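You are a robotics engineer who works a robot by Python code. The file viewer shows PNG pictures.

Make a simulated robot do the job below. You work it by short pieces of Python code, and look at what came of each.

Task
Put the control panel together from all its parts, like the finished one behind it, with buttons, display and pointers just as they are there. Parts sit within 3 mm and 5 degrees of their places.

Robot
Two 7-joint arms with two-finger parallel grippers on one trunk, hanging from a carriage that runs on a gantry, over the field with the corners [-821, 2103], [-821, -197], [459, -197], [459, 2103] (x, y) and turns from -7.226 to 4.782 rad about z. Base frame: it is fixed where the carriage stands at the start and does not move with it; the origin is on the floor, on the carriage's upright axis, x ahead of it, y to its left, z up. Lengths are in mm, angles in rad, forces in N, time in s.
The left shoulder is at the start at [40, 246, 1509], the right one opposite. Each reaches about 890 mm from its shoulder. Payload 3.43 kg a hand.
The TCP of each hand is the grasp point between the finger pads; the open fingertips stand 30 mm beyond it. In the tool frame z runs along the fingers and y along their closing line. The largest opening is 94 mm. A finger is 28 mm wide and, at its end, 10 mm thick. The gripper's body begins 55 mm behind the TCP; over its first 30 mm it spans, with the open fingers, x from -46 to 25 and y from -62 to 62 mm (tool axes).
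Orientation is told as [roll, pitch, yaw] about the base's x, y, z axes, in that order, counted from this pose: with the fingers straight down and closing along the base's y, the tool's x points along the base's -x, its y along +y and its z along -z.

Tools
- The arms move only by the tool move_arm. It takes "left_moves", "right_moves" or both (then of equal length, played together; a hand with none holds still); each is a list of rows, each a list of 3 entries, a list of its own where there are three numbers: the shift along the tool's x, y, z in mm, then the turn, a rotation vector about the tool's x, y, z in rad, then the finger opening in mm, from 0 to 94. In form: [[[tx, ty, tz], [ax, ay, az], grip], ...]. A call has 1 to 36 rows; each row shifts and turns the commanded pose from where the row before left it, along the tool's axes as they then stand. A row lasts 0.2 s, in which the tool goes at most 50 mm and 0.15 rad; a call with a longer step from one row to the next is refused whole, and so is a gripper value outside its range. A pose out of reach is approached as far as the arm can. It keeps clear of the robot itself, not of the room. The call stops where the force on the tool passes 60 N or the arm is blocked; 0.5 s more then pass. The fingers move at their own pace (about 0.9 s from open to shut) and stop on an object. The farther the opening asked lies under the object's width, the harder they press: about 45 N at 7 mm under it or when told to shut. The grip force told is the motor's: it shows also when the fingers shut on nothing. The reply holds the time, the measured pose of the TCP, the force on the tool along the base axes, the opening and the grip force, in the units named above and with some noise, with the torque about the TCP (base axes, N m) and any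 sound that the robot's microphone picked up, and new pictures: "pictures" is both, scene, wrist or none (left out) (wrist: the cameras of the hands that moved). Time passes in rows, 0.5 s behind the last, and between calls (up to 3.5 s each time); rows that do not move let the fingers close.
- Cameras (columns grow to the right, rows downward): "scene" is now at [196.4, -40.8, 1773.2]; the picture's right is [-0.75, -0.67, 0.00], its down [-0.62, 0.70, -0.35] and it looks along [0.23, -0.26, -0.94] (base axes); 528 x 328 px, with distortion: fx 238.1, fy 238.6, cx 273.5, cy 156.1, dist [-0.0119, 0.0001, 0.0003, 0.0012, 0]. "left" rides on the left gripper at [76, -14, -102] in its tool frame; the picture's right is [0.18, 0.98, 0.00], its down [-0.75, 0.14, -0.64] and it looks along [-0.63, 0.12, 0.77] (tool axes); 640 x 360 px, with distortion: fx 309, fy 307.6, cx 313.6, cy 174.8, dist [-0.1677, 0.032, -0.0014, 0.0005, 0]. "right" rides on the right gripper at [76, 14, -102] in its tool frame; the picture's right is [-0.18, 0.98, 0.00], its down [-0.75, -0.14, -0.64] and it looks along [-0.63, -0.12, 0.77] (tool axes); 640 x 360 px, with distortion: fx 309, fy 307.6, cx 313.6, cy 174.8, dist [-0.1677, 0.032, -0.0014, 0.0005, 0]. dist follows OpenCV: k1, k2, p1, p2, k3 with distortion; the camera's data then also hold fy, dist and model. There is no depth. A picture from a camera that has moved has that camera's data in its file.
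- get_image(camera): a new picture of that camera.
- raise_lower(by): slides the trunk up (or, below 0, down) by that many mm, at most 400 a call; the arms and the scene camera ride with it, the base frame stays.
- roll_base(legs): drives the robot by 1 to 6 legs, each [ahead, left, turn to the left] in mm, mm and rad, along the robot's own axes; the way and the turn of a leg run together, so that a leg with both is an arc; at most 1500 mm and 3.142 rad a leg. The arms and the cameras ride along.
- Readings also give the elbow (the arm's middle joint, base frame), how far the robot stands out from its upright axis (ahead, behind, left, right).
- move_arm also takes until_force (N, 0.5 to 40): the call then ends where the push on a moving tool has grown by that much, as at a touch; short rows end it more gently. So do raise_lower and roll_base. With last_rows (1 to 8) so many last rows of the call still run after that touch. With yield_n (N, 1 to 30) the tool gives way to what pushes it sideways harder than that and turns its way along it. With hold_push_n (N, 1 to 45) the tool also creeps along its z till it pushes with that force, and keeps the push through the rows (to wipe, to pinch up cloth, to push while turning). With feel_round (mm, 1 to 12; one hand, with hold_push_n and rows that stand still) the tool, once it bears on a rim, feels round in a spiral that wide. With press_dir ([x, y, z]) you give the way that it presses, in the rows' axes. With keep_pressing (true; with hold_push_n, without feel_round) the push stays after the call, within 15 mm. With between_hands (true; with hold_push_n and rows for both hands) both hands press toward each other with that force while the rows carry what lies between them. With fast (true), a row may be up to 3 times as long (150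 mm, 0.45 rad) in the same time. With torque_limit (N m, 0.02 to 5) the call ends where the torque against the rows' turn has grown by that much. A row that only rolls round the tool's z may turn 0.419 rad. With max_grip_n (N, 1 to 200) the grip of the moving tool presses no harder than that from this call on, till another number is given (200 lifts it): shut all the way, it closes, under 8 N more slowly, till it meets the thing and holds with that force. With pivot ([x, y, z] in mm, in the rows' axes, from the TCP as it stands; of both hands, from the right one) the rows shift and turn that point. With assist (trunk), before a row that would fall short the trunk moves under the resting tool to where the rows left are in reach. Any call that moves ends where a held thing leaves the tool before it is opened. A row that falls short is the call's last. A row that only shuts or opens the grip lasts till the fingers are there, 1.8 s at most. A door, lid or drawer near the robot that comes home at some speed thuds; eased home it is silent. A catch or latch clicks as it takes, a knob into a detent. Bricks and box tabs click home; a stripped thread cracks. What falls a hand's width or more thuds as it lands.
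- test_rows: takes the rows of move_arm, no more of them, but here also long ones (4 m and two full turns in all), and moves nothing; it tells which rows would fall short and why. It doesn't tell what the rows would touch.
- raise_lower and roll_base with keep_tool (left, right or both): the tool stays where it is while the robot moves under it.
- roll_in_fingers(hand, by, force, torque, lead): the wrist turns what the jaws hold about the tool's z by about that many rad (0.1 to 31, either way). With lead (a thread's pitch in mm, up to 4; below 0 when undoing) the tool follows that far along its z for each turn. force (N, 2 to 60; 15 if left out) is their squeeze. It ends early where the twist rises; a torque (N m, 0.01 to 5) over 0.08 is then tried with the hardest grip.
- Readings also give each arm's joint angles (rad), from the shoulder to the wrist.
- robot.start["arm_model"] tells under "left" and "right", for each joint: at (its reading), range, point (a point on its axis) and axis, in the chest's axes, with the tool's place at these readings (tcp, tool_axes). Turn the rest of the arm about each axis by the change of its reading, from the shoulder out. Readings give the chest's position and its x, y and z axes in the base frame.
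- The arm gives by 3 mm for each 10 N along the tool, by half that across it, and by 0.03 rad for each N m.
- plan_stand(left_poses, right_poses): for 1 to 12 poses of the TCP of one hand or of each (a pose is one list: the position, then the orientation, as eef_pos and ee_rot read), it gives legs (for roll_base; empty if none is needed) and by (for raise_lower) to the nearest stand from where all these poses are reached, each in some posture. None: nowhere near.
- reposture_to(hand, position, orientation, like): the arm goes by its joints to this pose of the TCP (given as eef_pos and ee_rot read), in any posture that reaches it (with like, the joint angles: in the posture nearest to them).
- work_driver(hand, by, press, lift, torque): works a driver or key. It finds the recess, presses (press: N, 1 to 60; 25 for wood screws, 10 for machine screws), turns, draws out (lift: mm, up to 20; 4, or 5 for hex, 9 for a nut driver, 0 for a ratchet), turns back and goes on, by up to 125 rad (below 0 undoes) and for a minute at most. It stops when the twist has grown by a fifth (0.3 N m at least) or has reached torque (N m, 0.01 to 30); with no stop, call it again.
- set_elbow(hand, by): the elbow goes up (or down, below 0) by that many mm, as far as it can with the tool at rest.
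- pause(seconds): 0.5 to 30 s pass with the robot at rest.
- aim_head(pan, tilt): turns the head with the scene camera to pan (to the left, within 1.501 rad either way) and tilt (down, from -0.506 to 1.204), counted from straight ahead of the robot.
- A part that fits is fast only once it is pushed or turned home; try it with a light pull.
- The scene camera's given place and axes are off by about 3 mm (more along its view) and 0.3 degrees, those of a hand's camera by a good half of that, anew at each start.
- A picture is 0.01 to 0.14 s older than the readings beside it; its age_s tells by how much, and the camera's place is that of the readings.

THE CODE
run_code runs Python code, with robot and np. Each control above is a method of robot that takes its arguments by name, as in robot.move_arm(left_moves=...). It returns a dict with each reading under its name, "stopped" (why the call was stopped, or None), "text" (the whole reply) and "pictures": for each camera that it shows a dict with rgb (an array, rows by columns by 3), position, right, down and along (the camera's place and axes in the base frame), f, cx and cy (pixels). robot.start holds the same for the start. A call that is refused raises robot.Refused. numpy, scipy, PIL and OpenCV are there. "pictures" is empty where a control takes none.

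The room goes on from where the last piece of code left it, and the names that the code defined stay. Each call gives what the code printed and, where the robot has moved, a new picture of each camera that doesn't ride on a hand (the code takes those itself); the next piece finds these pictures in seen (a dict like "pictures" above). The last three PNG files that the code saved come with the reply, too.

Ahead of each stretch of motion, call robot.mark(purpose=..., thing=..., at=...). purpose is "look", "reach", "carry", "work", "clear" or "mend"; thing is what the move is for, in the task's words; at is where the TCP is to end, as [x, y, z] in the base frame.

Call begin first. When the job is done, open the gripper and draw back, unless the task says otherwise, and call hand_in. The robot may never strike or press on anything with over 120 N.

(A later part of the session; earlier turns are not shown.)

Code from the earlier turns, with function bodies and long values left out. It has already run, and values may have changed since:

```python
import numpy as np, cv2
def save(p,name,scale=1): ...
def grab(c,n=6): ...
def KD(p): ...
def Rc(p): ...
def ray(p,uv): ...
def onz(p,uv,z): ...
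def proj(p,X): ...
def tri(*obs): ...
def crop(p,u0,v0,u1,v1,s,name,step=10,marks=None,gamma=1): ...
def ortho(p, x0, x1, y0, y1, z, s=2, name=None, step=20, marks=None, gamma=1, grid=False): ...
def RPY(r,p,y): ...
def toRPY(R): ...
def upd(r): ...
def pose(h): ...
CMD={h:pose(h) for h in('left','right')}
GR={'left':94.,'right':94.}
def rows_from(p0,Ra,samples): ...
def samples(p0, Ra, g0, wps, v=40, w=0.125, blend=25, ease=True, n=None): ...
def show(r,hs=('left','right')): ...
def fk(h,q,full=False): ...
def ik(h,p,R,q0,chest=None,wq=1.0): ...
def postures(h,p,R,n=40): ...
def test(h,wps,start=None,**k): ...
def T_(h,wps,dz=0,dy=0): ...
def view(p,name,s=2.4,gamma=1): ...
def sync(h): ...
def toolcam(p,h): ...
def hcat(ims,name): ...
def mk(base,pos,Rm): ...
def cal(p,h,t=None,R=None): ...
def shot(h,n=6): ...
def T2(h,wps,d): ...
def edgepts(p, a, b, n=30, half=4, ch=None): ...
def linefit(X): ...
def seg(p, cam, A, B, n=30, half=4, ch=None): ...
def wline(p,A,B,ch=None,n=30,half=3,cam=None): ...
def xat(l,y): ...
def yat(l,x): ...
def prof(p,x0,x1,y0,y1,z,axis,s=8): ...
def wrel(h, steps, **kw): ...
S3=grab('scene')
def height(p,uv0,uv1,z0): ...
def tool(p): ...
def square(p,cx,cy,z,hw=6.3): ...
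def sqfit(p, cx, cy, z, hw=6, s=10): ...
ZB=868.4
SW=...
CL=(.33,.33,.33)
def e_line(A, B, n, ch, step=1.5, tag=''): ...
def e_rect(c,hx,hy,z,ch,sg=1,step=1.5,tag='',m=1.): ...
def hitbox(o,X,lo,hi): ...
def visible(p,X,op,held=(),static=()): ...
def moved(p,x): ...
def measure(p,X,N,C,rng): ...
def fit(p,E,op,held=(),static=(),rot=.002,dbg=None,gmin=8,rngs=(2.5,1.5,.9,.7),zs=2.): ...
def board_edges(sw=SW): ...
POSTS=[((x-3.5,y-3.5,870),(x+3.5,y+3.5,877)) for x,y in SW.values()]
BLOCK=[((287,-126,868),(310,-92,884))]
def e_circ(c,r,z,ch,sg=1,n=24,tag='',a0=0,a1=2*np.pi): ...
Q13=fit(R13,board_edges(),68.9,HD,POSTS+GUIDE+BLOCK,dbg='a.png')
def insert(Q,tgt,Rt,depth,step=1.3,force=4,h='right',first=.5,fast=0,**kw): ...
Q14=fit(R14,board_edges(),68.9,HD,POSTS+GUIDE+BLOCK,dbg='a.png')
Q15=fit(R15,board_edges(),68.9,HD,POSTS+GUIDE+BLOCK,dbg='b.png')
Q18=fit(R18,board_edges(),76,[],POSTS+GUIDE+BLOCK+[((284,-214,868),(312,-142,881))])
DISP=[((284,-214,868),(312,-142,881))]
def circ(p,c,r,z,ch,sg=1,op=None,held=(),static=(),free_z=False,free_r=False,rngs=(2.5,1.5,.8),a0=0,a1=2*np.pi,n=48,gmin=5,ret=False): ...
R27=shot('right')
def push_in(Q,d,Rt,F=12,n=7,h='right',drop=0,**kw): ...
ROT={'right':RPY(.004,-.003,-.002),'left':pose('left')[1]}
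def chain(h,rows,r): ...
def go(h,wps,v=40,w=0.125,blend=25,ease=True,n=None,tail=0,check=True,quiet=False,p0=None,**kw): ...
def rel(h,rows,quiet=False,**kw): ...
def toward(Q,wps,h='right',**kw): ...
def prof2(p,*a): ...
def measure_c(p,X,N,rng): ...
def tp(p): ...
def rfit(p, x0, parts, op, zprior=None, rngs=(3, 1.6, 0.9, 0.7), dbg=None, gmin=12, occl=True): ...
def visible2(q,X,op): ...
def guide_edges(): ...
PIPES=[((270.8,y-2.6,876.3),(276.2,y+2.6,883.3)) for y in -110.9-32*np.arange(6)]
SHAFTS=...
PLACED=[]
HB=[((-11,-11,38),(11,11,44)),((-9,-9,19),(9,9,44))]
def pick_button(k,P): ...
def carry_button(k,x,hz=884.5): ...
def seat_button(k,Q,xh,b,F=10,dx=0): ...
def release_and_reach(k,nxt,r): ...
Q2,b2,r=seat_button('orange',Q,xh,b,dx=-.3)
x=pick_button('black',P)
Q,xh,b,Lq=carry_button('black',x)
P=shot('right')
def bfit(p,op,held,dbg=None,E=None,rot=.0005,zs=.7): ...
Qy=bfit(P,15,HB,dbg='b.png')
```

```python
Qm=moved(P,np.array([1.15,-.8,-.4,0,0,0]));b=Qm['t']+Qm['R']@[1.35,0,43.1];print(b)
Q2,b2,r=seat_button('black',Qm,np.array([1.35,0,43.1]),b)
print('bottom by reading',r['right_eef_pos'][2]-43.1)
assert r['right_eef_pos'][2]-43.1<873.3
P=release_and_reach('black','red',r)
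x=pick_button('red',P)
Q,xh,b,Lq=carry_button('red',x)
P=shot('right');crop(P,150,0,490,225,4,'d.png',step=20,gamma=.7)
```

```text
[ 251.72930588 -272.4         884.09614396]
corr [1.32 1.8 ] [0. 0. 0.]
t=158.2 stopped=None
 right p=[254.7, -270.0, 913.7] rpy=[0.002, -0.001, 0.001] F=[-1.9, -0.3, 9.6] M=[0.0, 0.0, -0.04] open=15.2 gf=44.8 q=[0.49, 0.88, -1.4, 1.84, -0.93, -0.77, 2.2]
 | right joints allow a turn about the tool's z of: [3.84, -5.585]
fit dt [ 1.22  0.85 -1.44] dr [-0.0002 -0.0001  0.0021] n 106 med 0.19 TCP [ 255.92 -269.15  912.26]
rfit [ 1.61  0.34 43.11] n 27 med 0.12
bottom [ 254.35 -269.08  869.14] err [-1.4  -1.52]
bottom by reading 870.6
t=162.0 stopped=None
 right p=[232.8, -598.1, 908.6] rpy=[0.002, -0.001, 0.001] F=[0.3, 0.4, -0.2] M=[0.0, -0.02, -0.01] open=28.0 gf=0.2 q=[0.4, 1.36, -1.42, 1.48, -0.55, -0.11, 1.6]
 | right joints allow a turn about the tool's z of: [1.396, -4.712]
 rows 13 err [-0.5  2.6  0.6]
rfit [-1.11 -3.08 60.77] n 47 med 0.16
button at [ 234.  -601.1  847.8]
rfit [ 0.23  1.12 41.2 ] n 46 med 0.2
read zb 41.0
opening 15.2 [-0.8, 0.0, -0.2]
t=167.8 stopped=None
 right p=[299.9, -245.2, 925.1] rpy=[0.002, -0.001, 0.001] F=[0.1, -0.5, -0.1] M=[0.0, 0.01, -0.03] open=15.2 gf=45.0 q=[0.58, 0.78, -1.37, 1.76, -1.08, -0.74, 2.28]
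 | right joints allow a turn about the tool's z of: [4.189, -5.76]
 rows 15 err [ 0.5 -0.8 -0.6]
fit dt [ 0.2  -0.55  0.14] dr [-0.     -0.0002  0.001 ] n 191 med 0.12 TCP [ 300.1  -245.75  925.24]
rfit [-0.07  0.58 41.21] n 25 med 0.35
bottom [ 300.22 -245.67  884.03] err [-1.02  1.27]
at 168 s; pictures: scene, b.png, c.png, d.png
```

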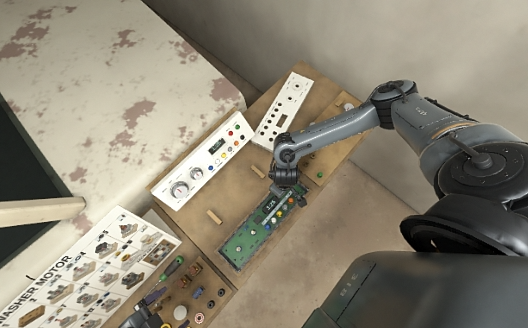

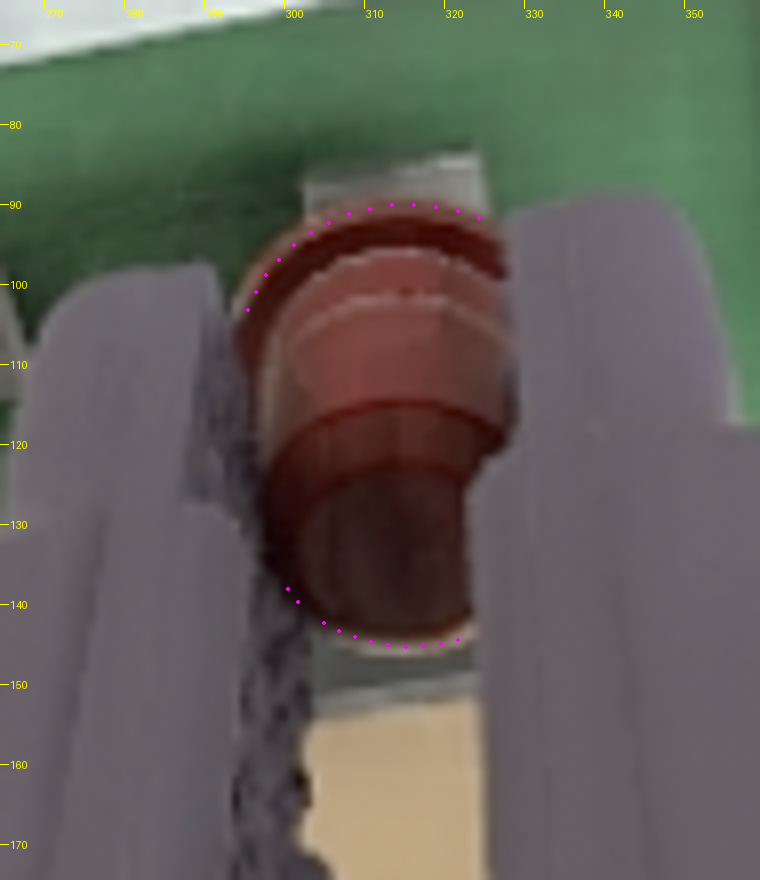

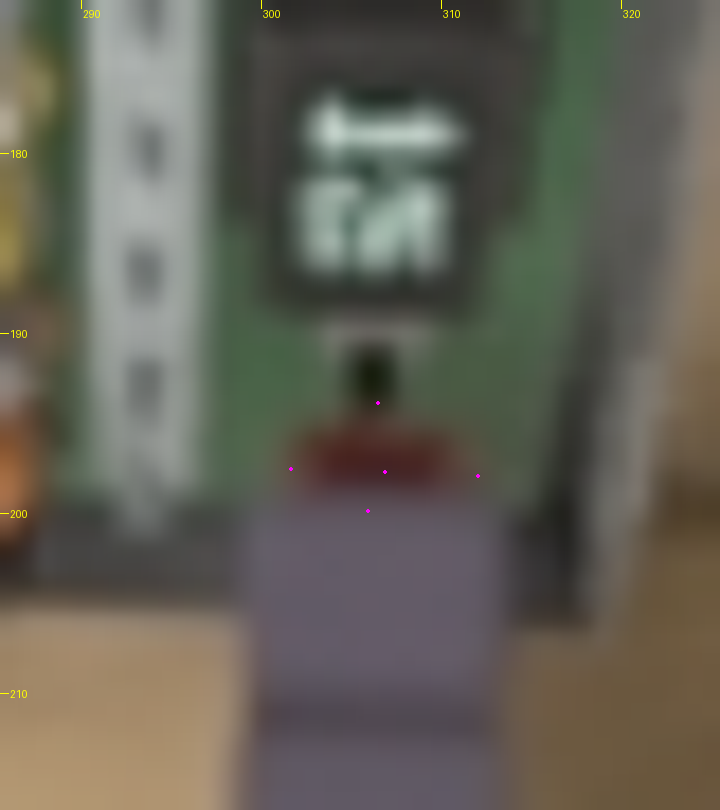

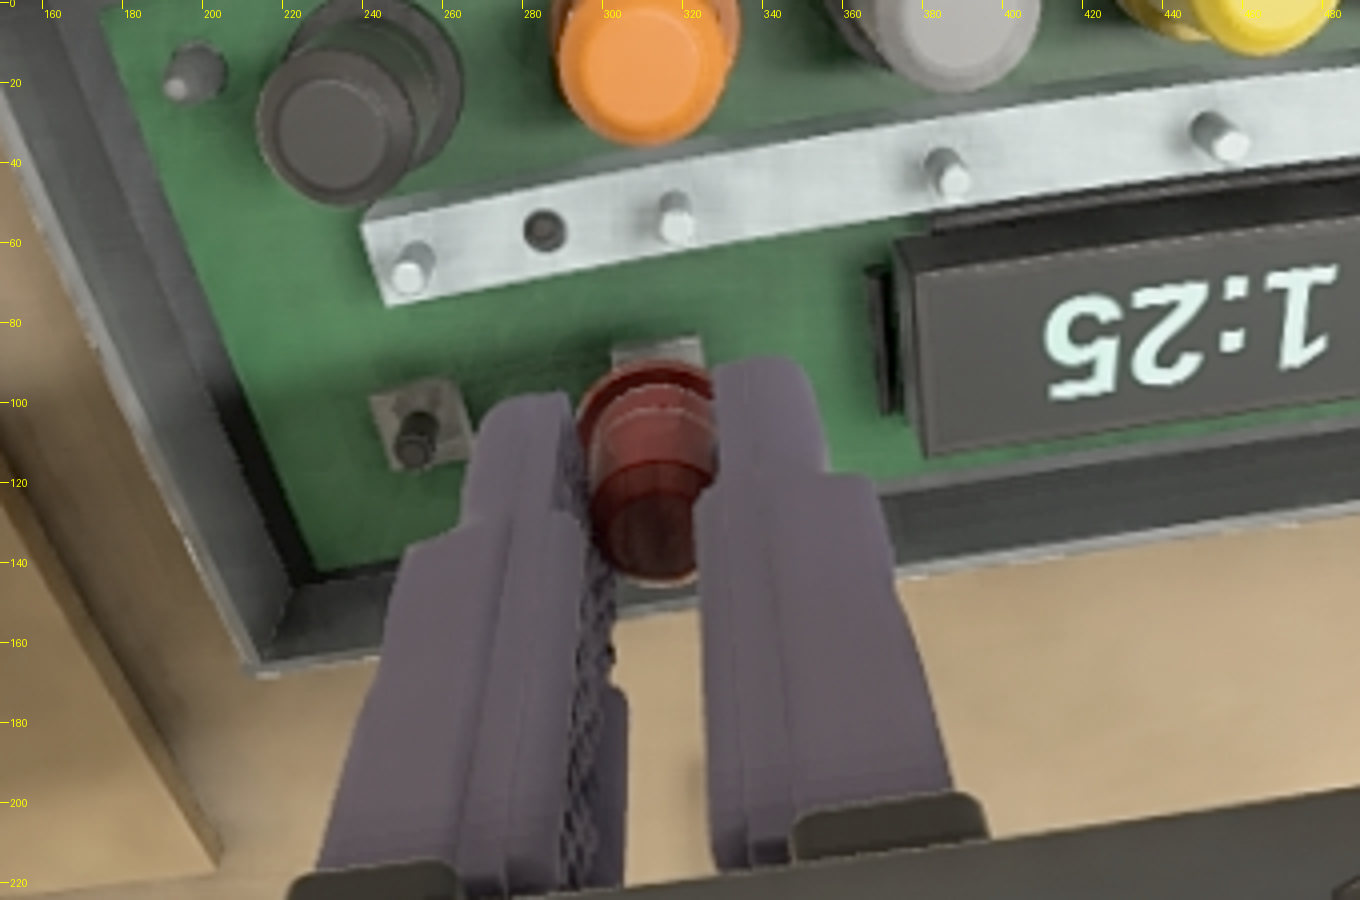

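```python
a=onz(Q,[(302.5,86.3),(324.3,83.2)],870);print(a.round(2),a.mean(0)+[6,0,0])
SW['red']=(299.1,-244.7);SW['green']=(299.05,-278.65)
Q2,b2,r=seat_button('red',Q,xh,b,dx=-.1)
assert b2[2]<873.3
P=release_and_reach('red','green',r)
x=pick_button('green',P)
Q,xh,b,Lq=carry_button('green',x)
P=shot('right');crop(P,150,0,490,225,4,'d.png',step=20,gamma=.7)
```

```text
[[ 292.56 -250.67  870.  ]
 [ 292.94 -239.03  870.  ]] [ 298.74930675 -244.8503625   870.        ]
corr [-1.12  0.97] [0. 0. 0.]
t=169.6 stopped=None
 right p=[298.4, -243.1, 912.7] rpy=[0.002, -0.001, 0.001] F=[-1.9, -0.5, 10.1] M=[-0.04, 0.03, -0.04] open=15.2 gf=45.3 q=[0.56, 0.76, -1.38, 1.72, -1.03, -0.74, 2.24]
 | right joints allow a turn about the tool's z of: [3.84, -5.76]
fit dt [ 0.92 -1.64 -0.56] dr [-0.     -0.0001  0.0008] n 185 med 0.12 TCP [ 299.32 -244.74  912.14]
rfit [-0.09  0.47 41.24] n 26 med 0.34
bottom [ 299.45 -244.66  870.9 ] err [-0.35 -0.04]
t=172.7 stopped=None
 right p=[233.9, -399.1, 908.8] rpy=[0.002, -0.001, 0.001] F=[0.1, -1.1, 0.5] M=[-0.02, -0.02, 0.0] open=28.5 gf=0.1 q=[0.43, 1.18, -1.42, 1.84, -0.68, -0.56, 1.92]
 | right joints allow a turn about the tool's z of: [1.222, -5.236]
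 rows 9 err [ 0.8 -1.1  0.8]
rfit [5.000e-02 6.500e-01 6.096e+01] n 48 med 0.14
button at [ 233.9 -398.3  847.8]
rfit [-0.32 -0.81 42.  ] n 48 med 0.16
read zb 41.60000000000002
opening 15.2 [0.2, -0.9, -0.6]
t=176.7 stopped=None
 right p=[299.0, -278.4, 925.3] rpy=[0.001, -0.003, 0.0] F=[0.8, 0.4, -0.1] M=[0.03, 0.01, -0.01] open=15.2 gf=45.3 q=[0.56, 0.87, -1.36, 1.78, -1.03, -0.7, 2.21]
 | right joints allow a turn about the tool's z of: [0.873, -5.585]
 rows 9 err [ 0.3  0.3 -1.2]
fit dt [ 0.33 -0.99  0.38] dr [-0.0001 -0.      0.0007] n 174 med 0.09 TCP [ 299.33 -279.39  925.68]
rfit [-1.23  0.71 42.  ] n 23 med 0.23
bottom [ 300.69 -279.35  883.68] err [-1.64  0.7 ]
at 177 s; pictures: scene, b.png, c.png, d.png
```

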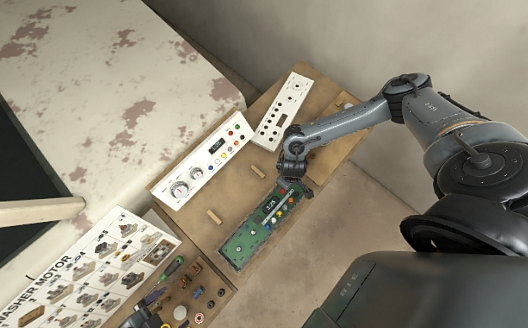

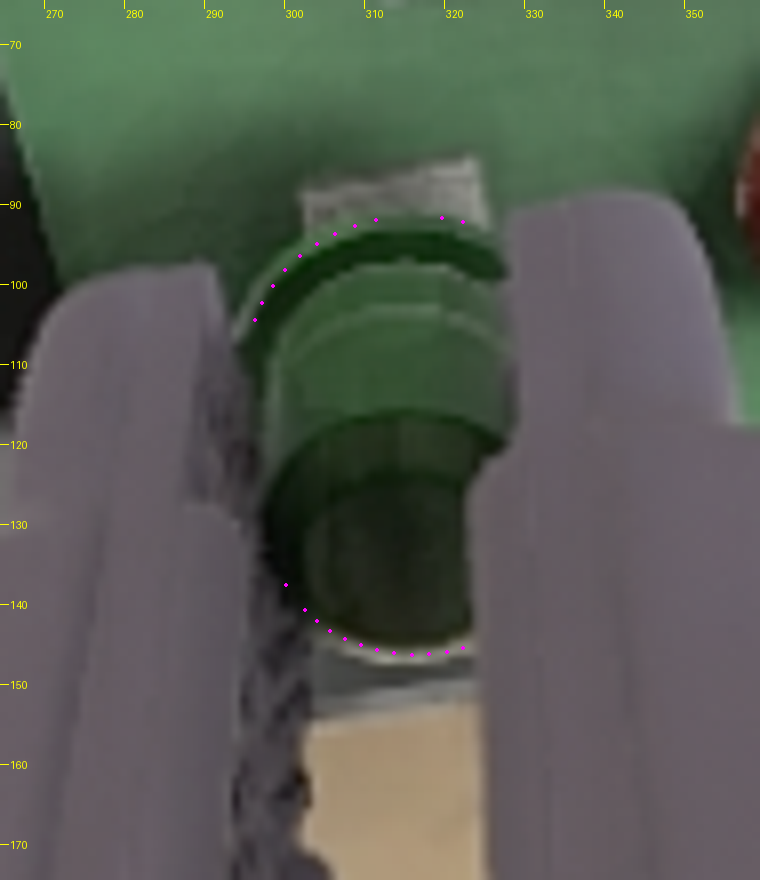

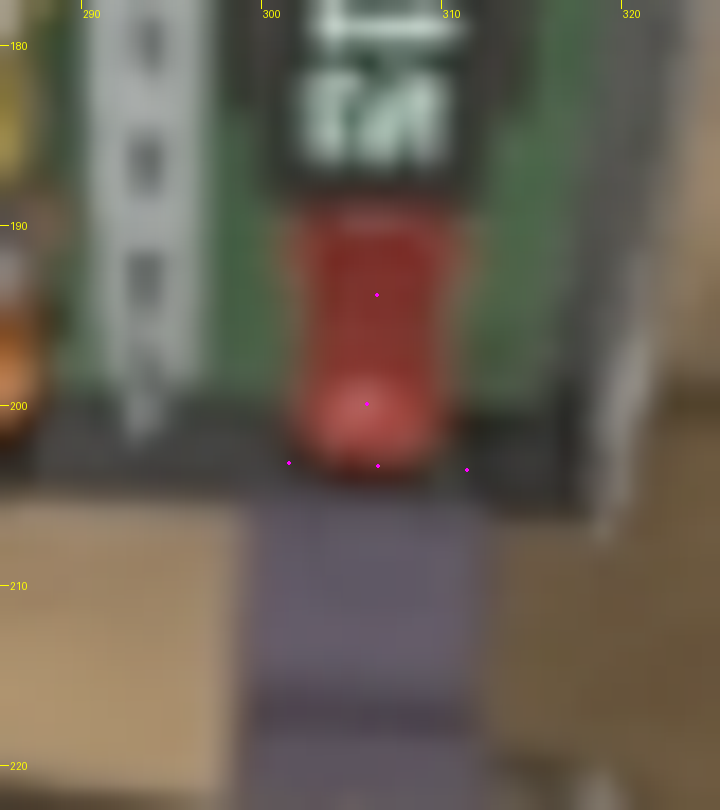

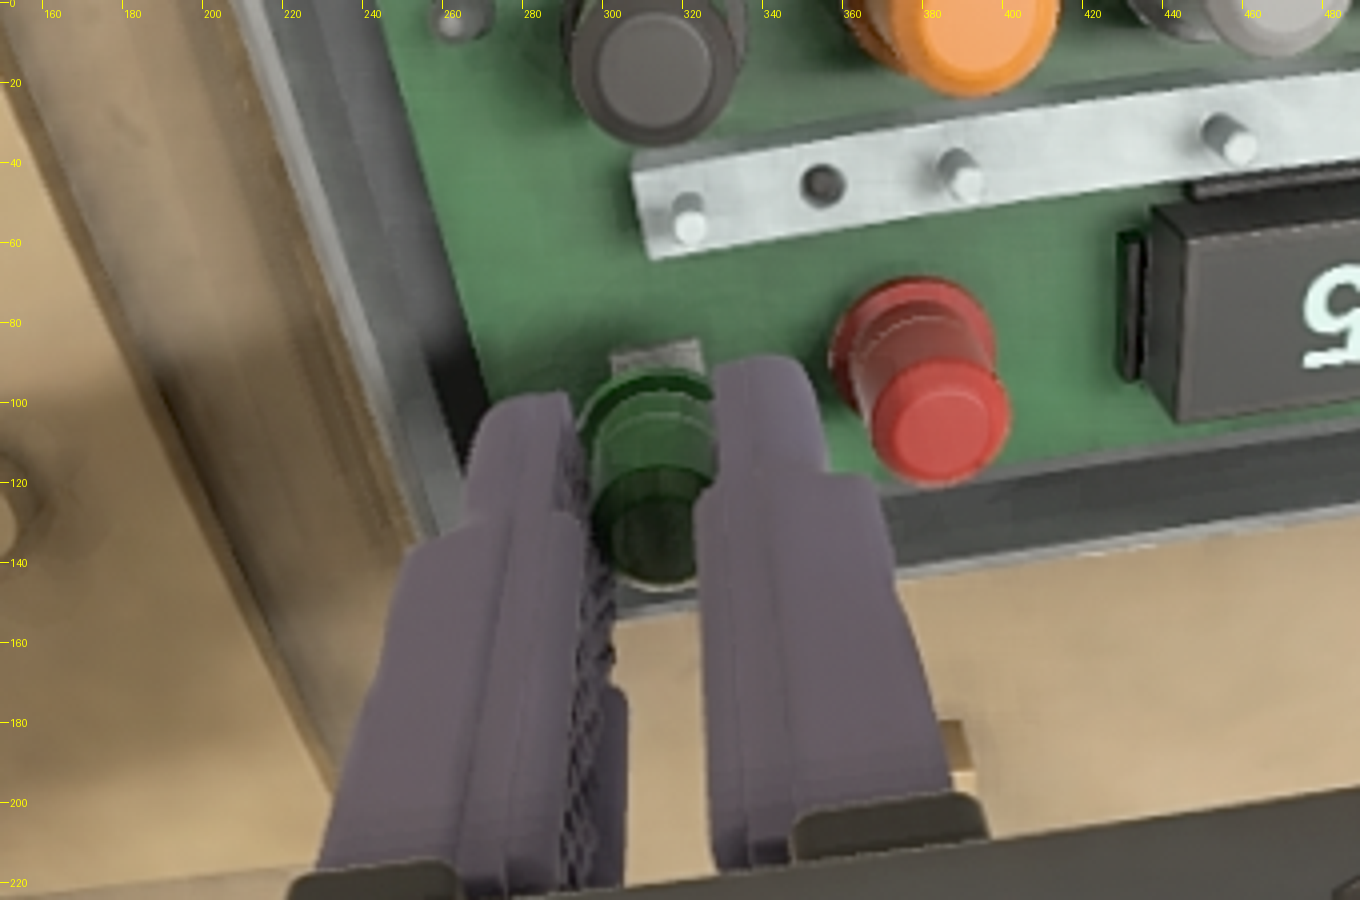

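```python
Q2,b2,r=seat_button('green',Q,xh,b,dx=.25)
assert b2[2]<873.3
release_and_reach('green',None,r)
CMD['right']=(pose('right')[0],ROT['right'])
for dz in(0,50,80):
    print(dz,T_('right',[((300,-280,950),0),((440,-470,990),.1),((553,-475,930),-1.33),((553,-475,886),-1.33),((500,-490,930),-1.1),((330,-470,965),-.2),((270,-380,965),.8),((254,-178,965),1.57),((254,-178,910),1.57)],dz))
crop(R27,240,110,400,225,8,'a.png',gamma=1.2)
ortho(S3,400,680,-780,-290,865,3,'b.png',20)
```

```text
corr [-1.29  0.7 ] [0. 0. 0.]
t=178.4 stopped=None
 right p=[298.0, -278.3, 913.7] rpy=[0.001, -0.003, 0.0] F=[-1.3, -0.1, 10.0] M=[-0.03, 0.08, -0.01] open=15.2 gf=45.1 q=[0.55, 0.85, -1.36, 1.74, -0.99, -0.7, 2.17]
 | right joints allow a turn about the tool's z of: [4.014, -5.585]
fit dt [ 0.08 -1.18 -0.38] dr [-0.0002 -0.      0.0003] n 159 med 0.11 TCP [ 298.08 -279.48  913.32]
rfit [-1.03  0.73 42.01] n 21 med 0.2
bottom [ 299.23 -279.44  871.32] err [-0.18  0.79]
0 every row is in reach
50 every row is in reach
80 every row is in reach
at 179 s; pictures: scene, a.png, b.png
```

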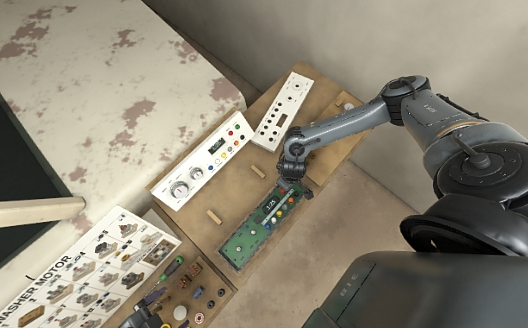

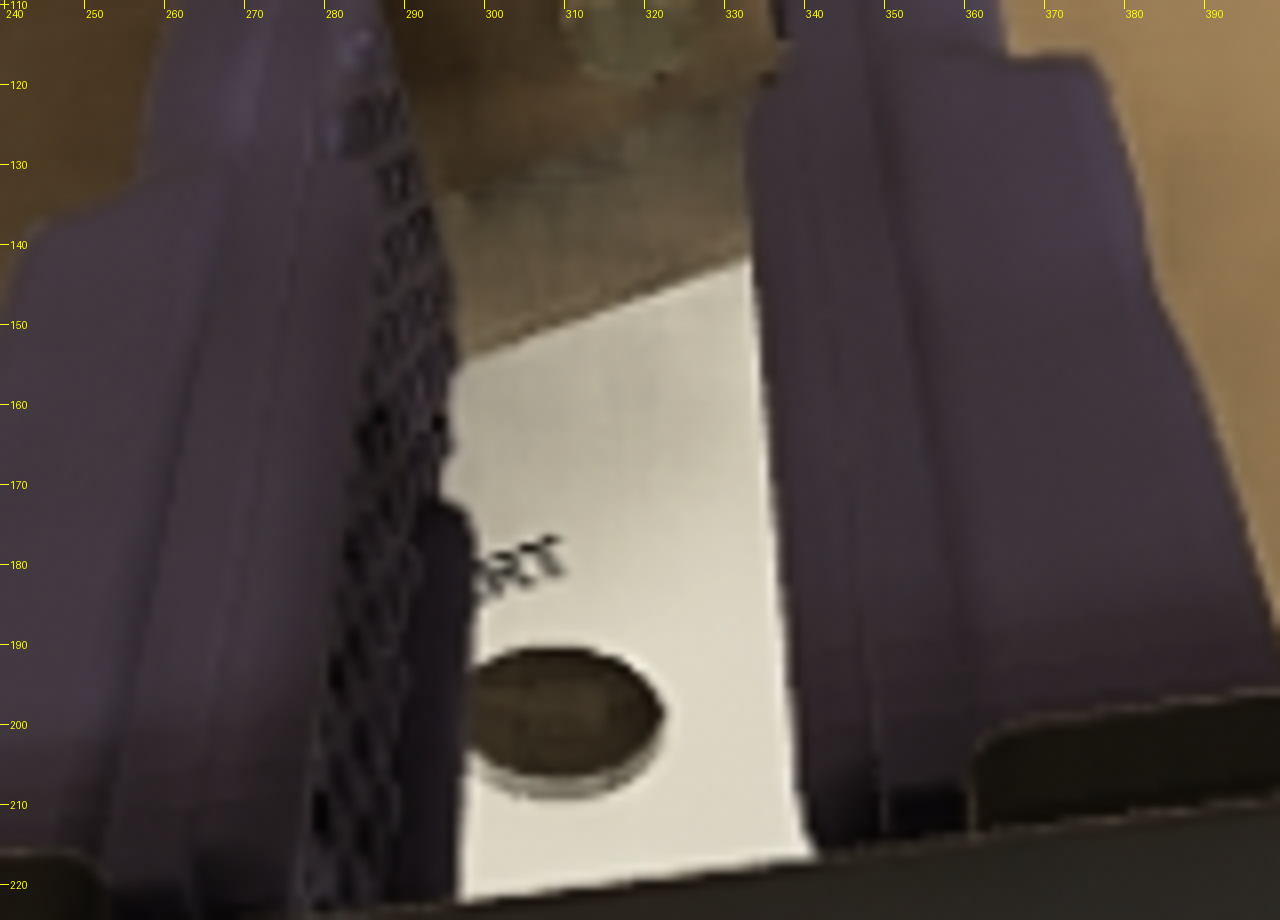

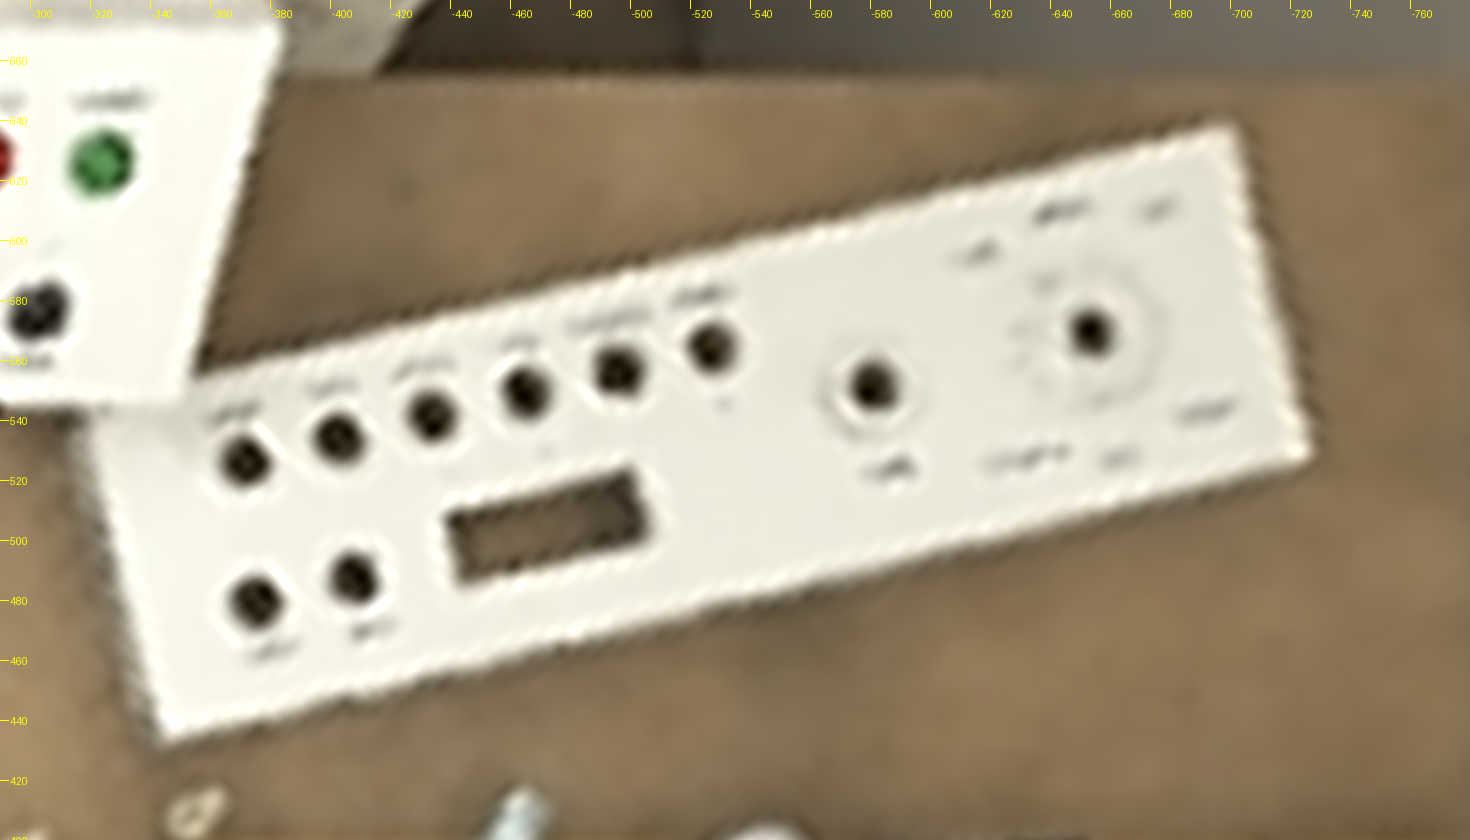

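```python
robot.mark(purpose='reach',thing='fascia',at=[553,-475,889])
p=pose('right')[0]
r=go('right',[(p+[0,0,28],None,22),((350,-345,965),None,76),((478,-495,985),RPY(0,0,0),76)],blend=12,tail=2)
F1=shot('right');Lh=shot('left');S4=grab('scene')
crop(F1,0,0,640,240,2,'a.png',step=40,gamma=1.2)
ortho(F1,410,660,-760,-290,865,3.3,'b.png',20,gamma=1.5)
crop(Lh,250,100,340,215,9,'c.png',gamma=.7)
```

```text
t=181.9 stopped=None
 right p=[476.3, -491.6, 985.9] rpy=[-0.002, 0.0, 0.001] F=[0.6, 0.0, 0.5] M=[-0.02, 0.0, -0.02] open=75.6 gf=0.0 q=[0.86, 0.93, -1.24, 1.14, -1.17, -0.26, 1.66]
 | right joints allow a turn about the tool's z of: [1.571, -5.061]
 rows 12 err [-1.7  3.4  0.9]
at 182 s; pictures: scene, a.png, b.png, c.png
```

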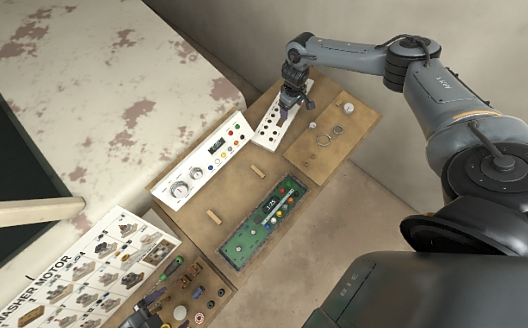

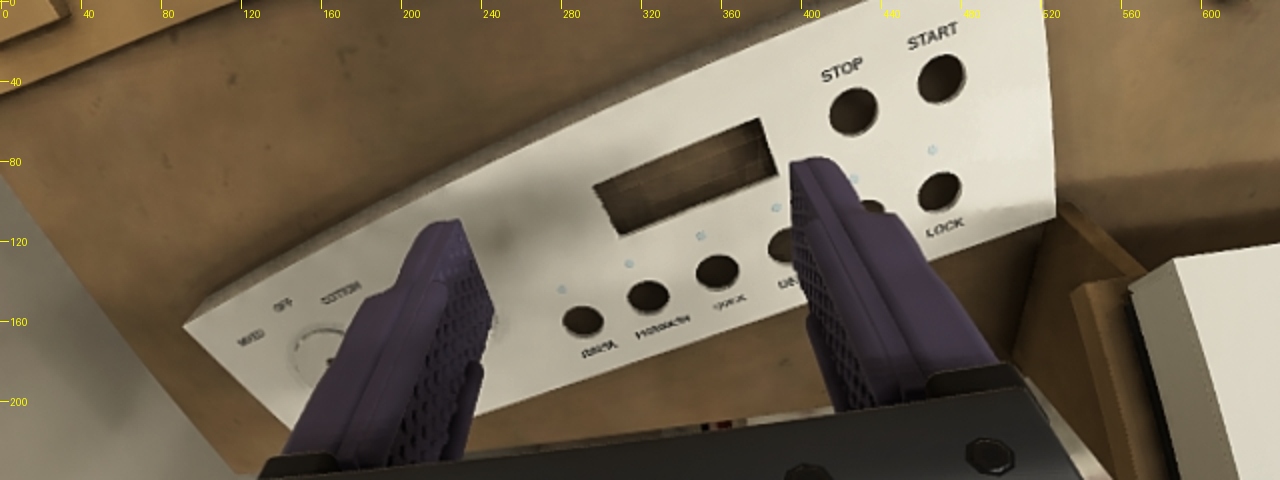

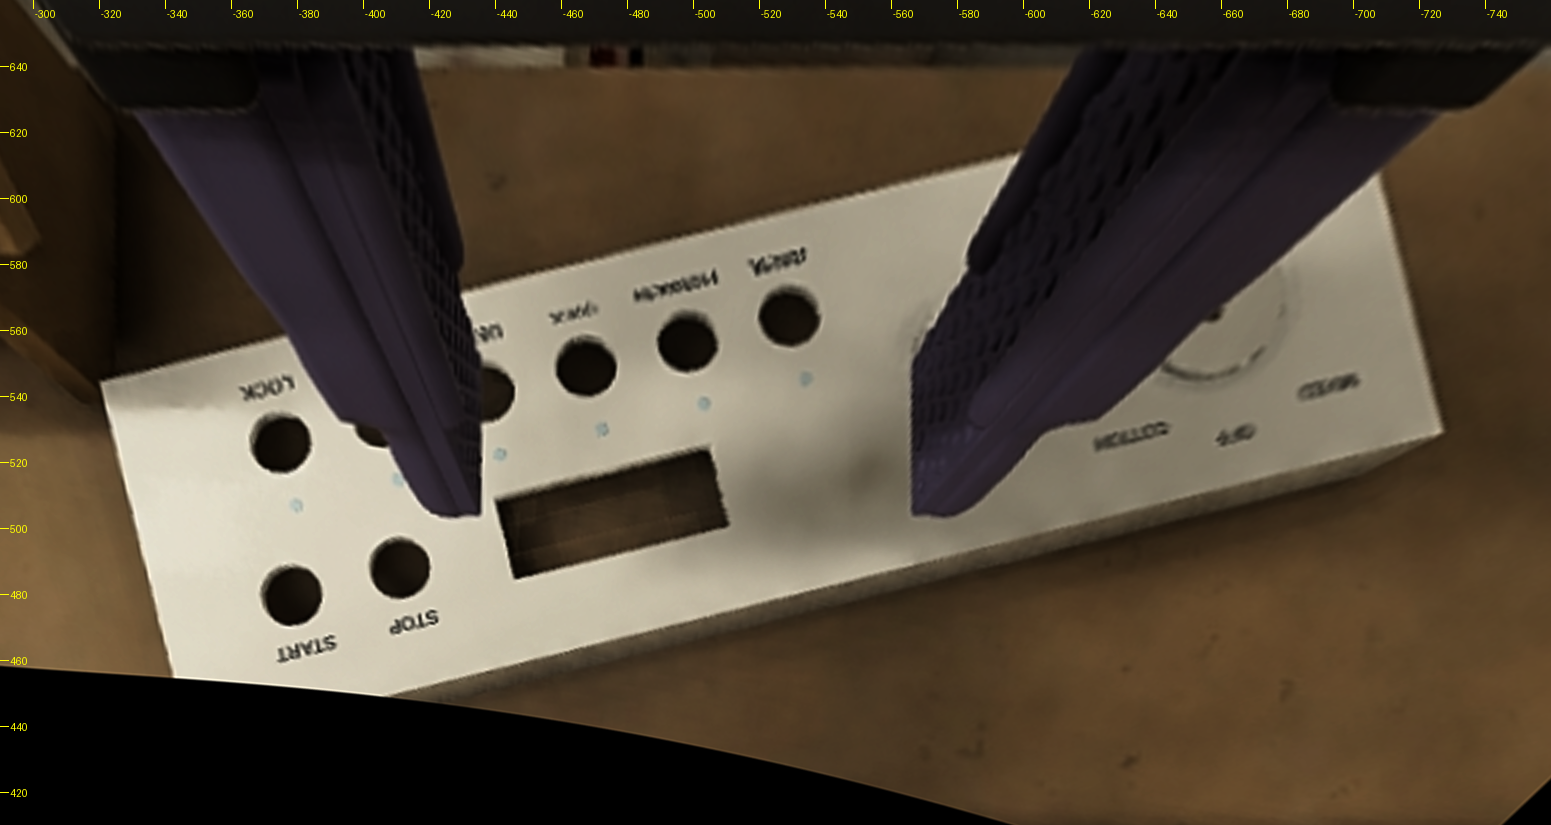

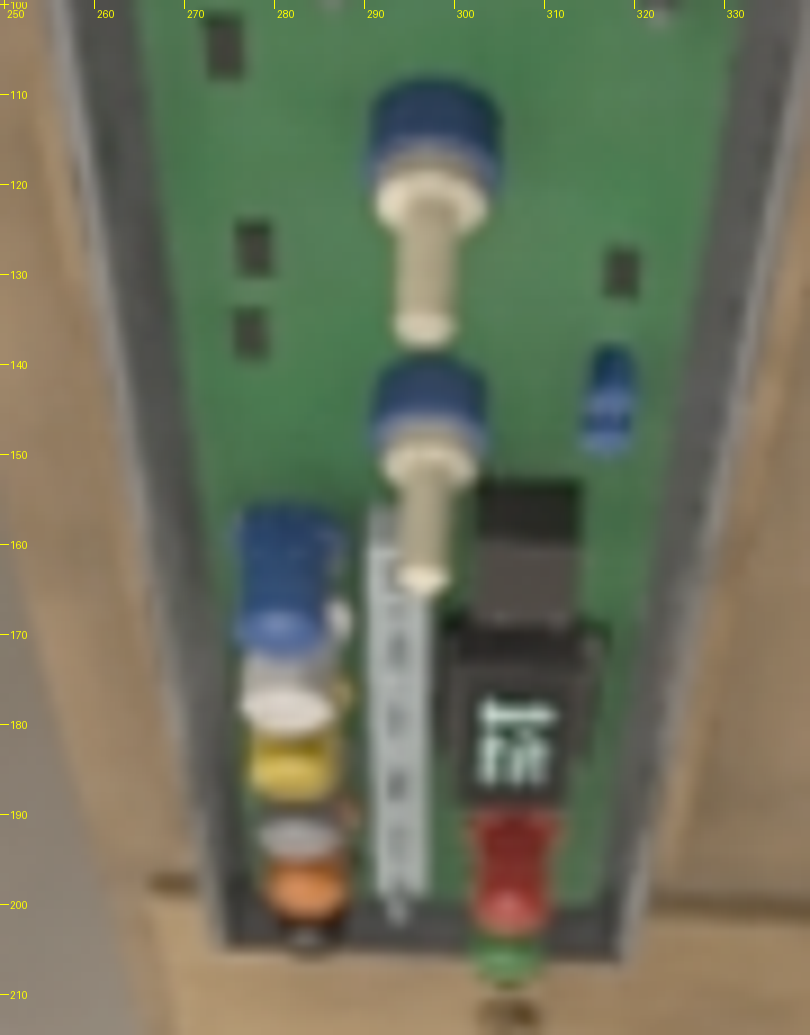

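```python
G0=dict(blue=(564.3,-529),white=(556.7,-498.3),yellow=(549,-467.5),black=(526,-375),red=(488,-411.3),green=(479.7,-378.3))
H={k:circ(F1,c,9,865,CL,sg=-1,free_r=True,rngs=(2,1.2,.8)) for k,c in G0.items()}
A=np.array([SW[k] for k in H]);B=np.array([H[k][:2] for k in H])
def sim(A,B):
    a=(A-A.mean(0))@[1,1j];b=(B-B.mean(0))@[1,1j];m=(np.conj(a)*b).sum()/(np.abs(a)**2).sum();return m,(b-m*a)
m,res=sim(A,B);print(abs(m),np.angle(m),res.round(2))
zf=F1['position'][2]-(F1['position'][2]-865)/abs(m);print('z top',zf)
def toF(XY,B,A,m): 
    w=((np.array(XY)[...,:2]-B.mean(0))@[1,1j])/m;return np.stack([w.real,w.imag],-1)+A.mean(0)
print('corners',toF(onz(F1,[(91.5,162.7),(527.7,108.3)],865),B,A,m).round(1).tolist())
print('window',toF(onz(F1,[(296.3,92.7),(379.3,58.3),(388.7,87.3),(309.5,118.3)],865),B,A,m).round(1).tolist())
print('height',height(F1,(91.5,162.7),(102.5,148.5),zf))
crop(F1,280,45,400,130,12,'a.png',gamma=.8)
crop(F1,500,70,640,200,9,'b.png',gamma=.6)
crop(F1,80,120,200,220,11,'c.png',gamma=1)
```

```text
circ [ 564.06 -529.24  865.      8.99] n 44 med 0.11
circ [ 555.75 -498.31  865.      8.53] n 47 med 0.17
circ [ 548.87 -467.61  865.      8.98] n 47 med 0.17
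circ [ 525.96 -374.95  865.      9.14] n 45 med 0.1
circ [ 487.84 -411.13  865.      9.1 ] n 48 med 0.1
circ [ 479.64 -378.36  865.      9.11] n 48 med 0.1
0.9913896500536021 -2.900559756521203 [ 0.22-0.05j -0.51+0.07j  0.18-0.04j -0.01+0.2j   0.17-0.13j -0.04-0.05j]
z top 863.0903739603928
corners [[334.6, 74.0], [221.4, -320.2]]
window [[310.3, -144.2], [310.5, -211.4], [285.6, -211.1], [285.4, -143.9]]
height (array([ 530. , -728.4,  863.1]), np.float64(-23.7), array([0.6, 0.5]))
at 182 s; pictures: a.png, b.png, c.png
```

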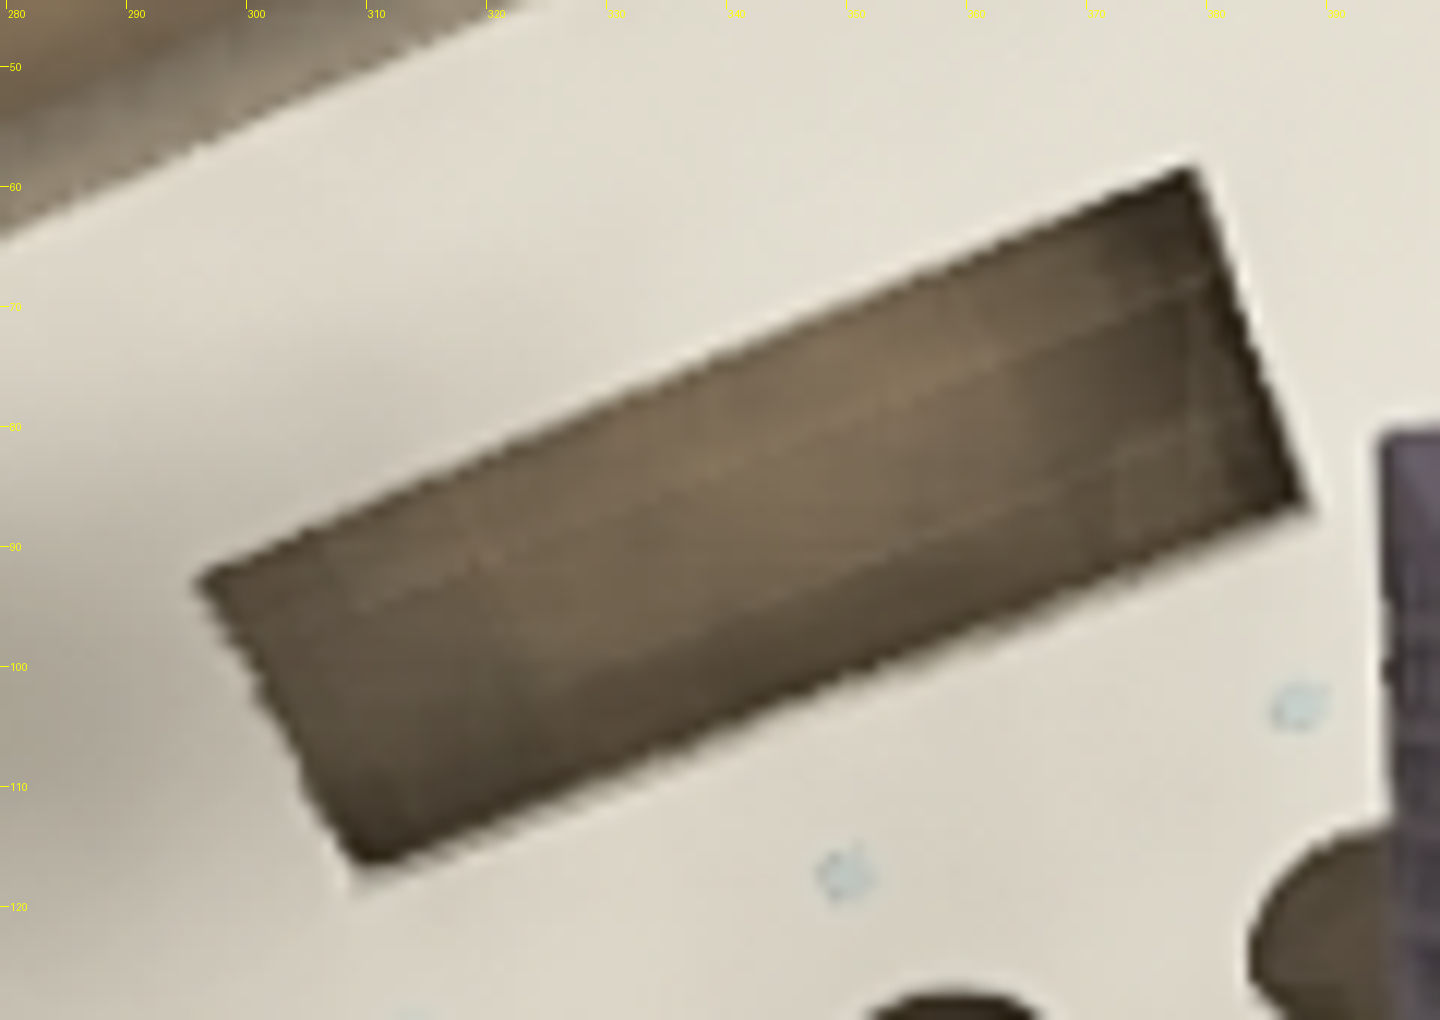

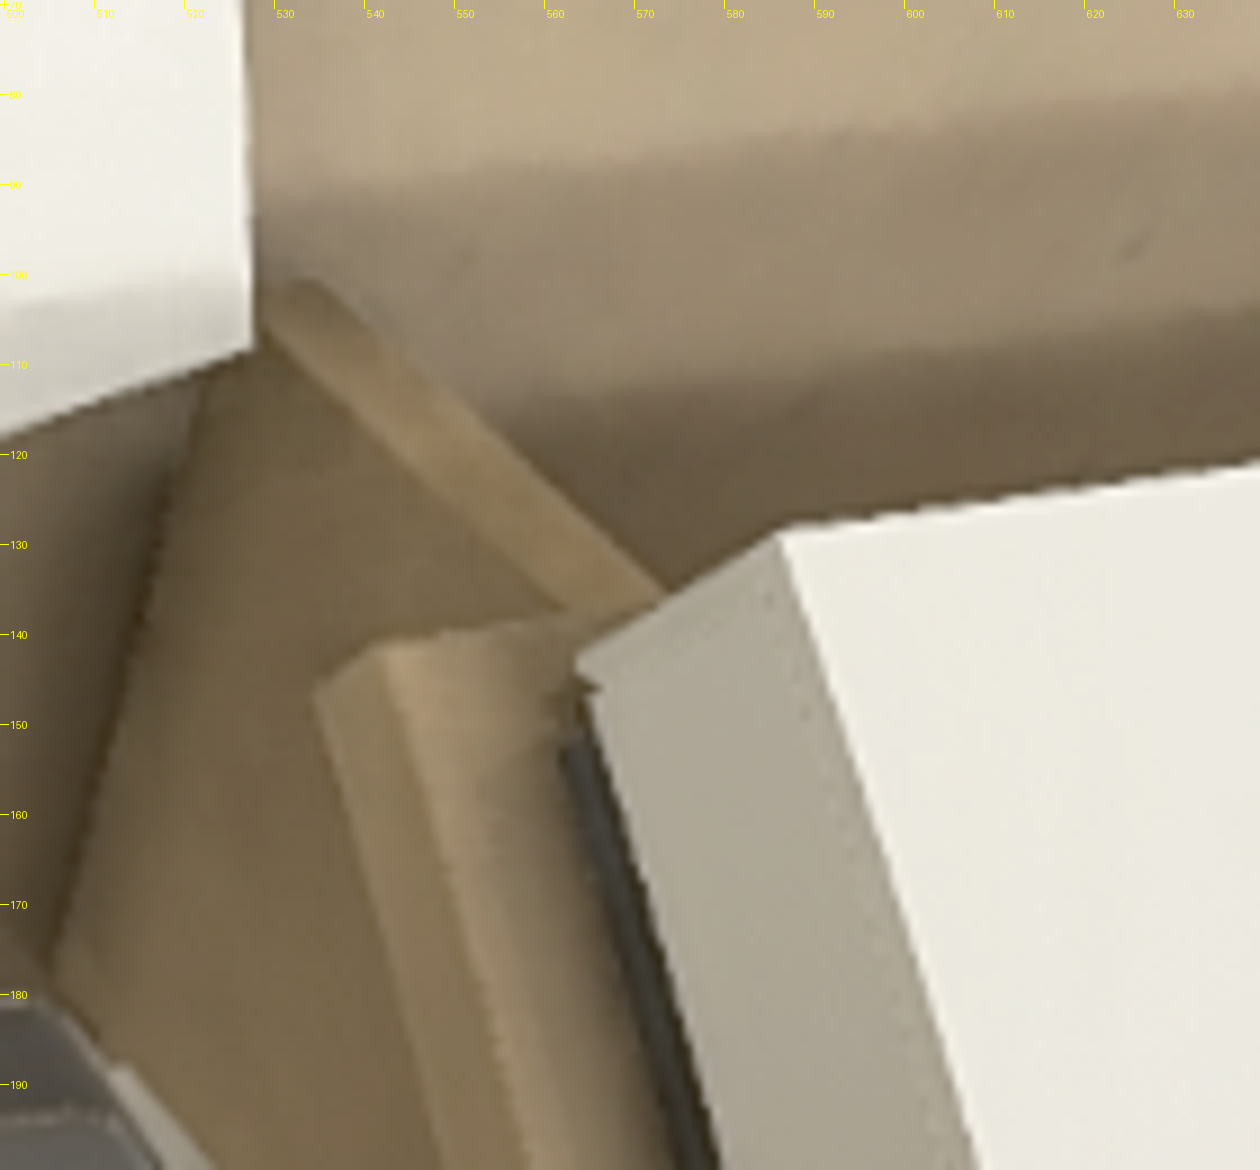

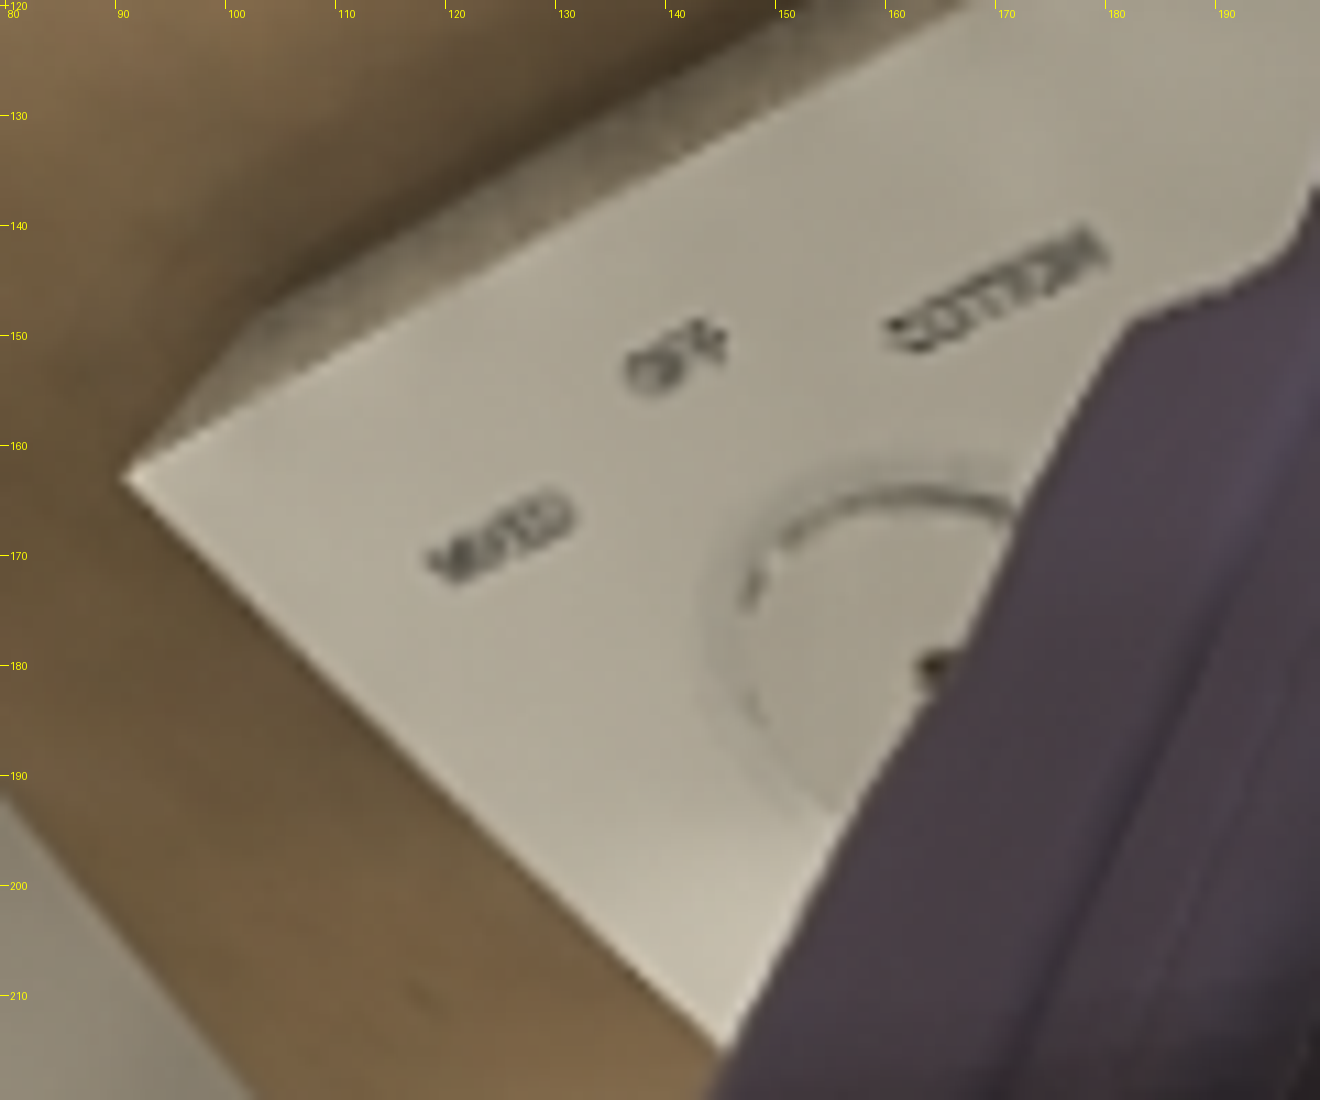

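```python
print(pose('right'), GR, ROT['right'])
F2=shot('right')
from PIL import Image
Image.fromarray(F2['rgb']).resize((1280,720),Image.LANCZOS).save('F2.png')
```

```text
(array([ 476.3, -491.6,  985.9]), array([[-9.99999500e-01, -9.99997833e-04,  1.99999833e-06],
       [-9.99999833e-04,  9.99997500e-01, -1.99999767e-03],
       [ 0.00000000e+00, -1.99999867e-03, -9.99998000e-01]])) {'left': 94, 'right': 76} [[-9.99999980e-01 -1.99999887e-04  2.39999976e-07]
 [-1.99999967e-04  9.99999900e-01 -3.99999933e-04]
 [-1.60000011e-07 -3.99999973e-04 -9.99999920e-01]]
at 182 s; pictures: F2.png
```

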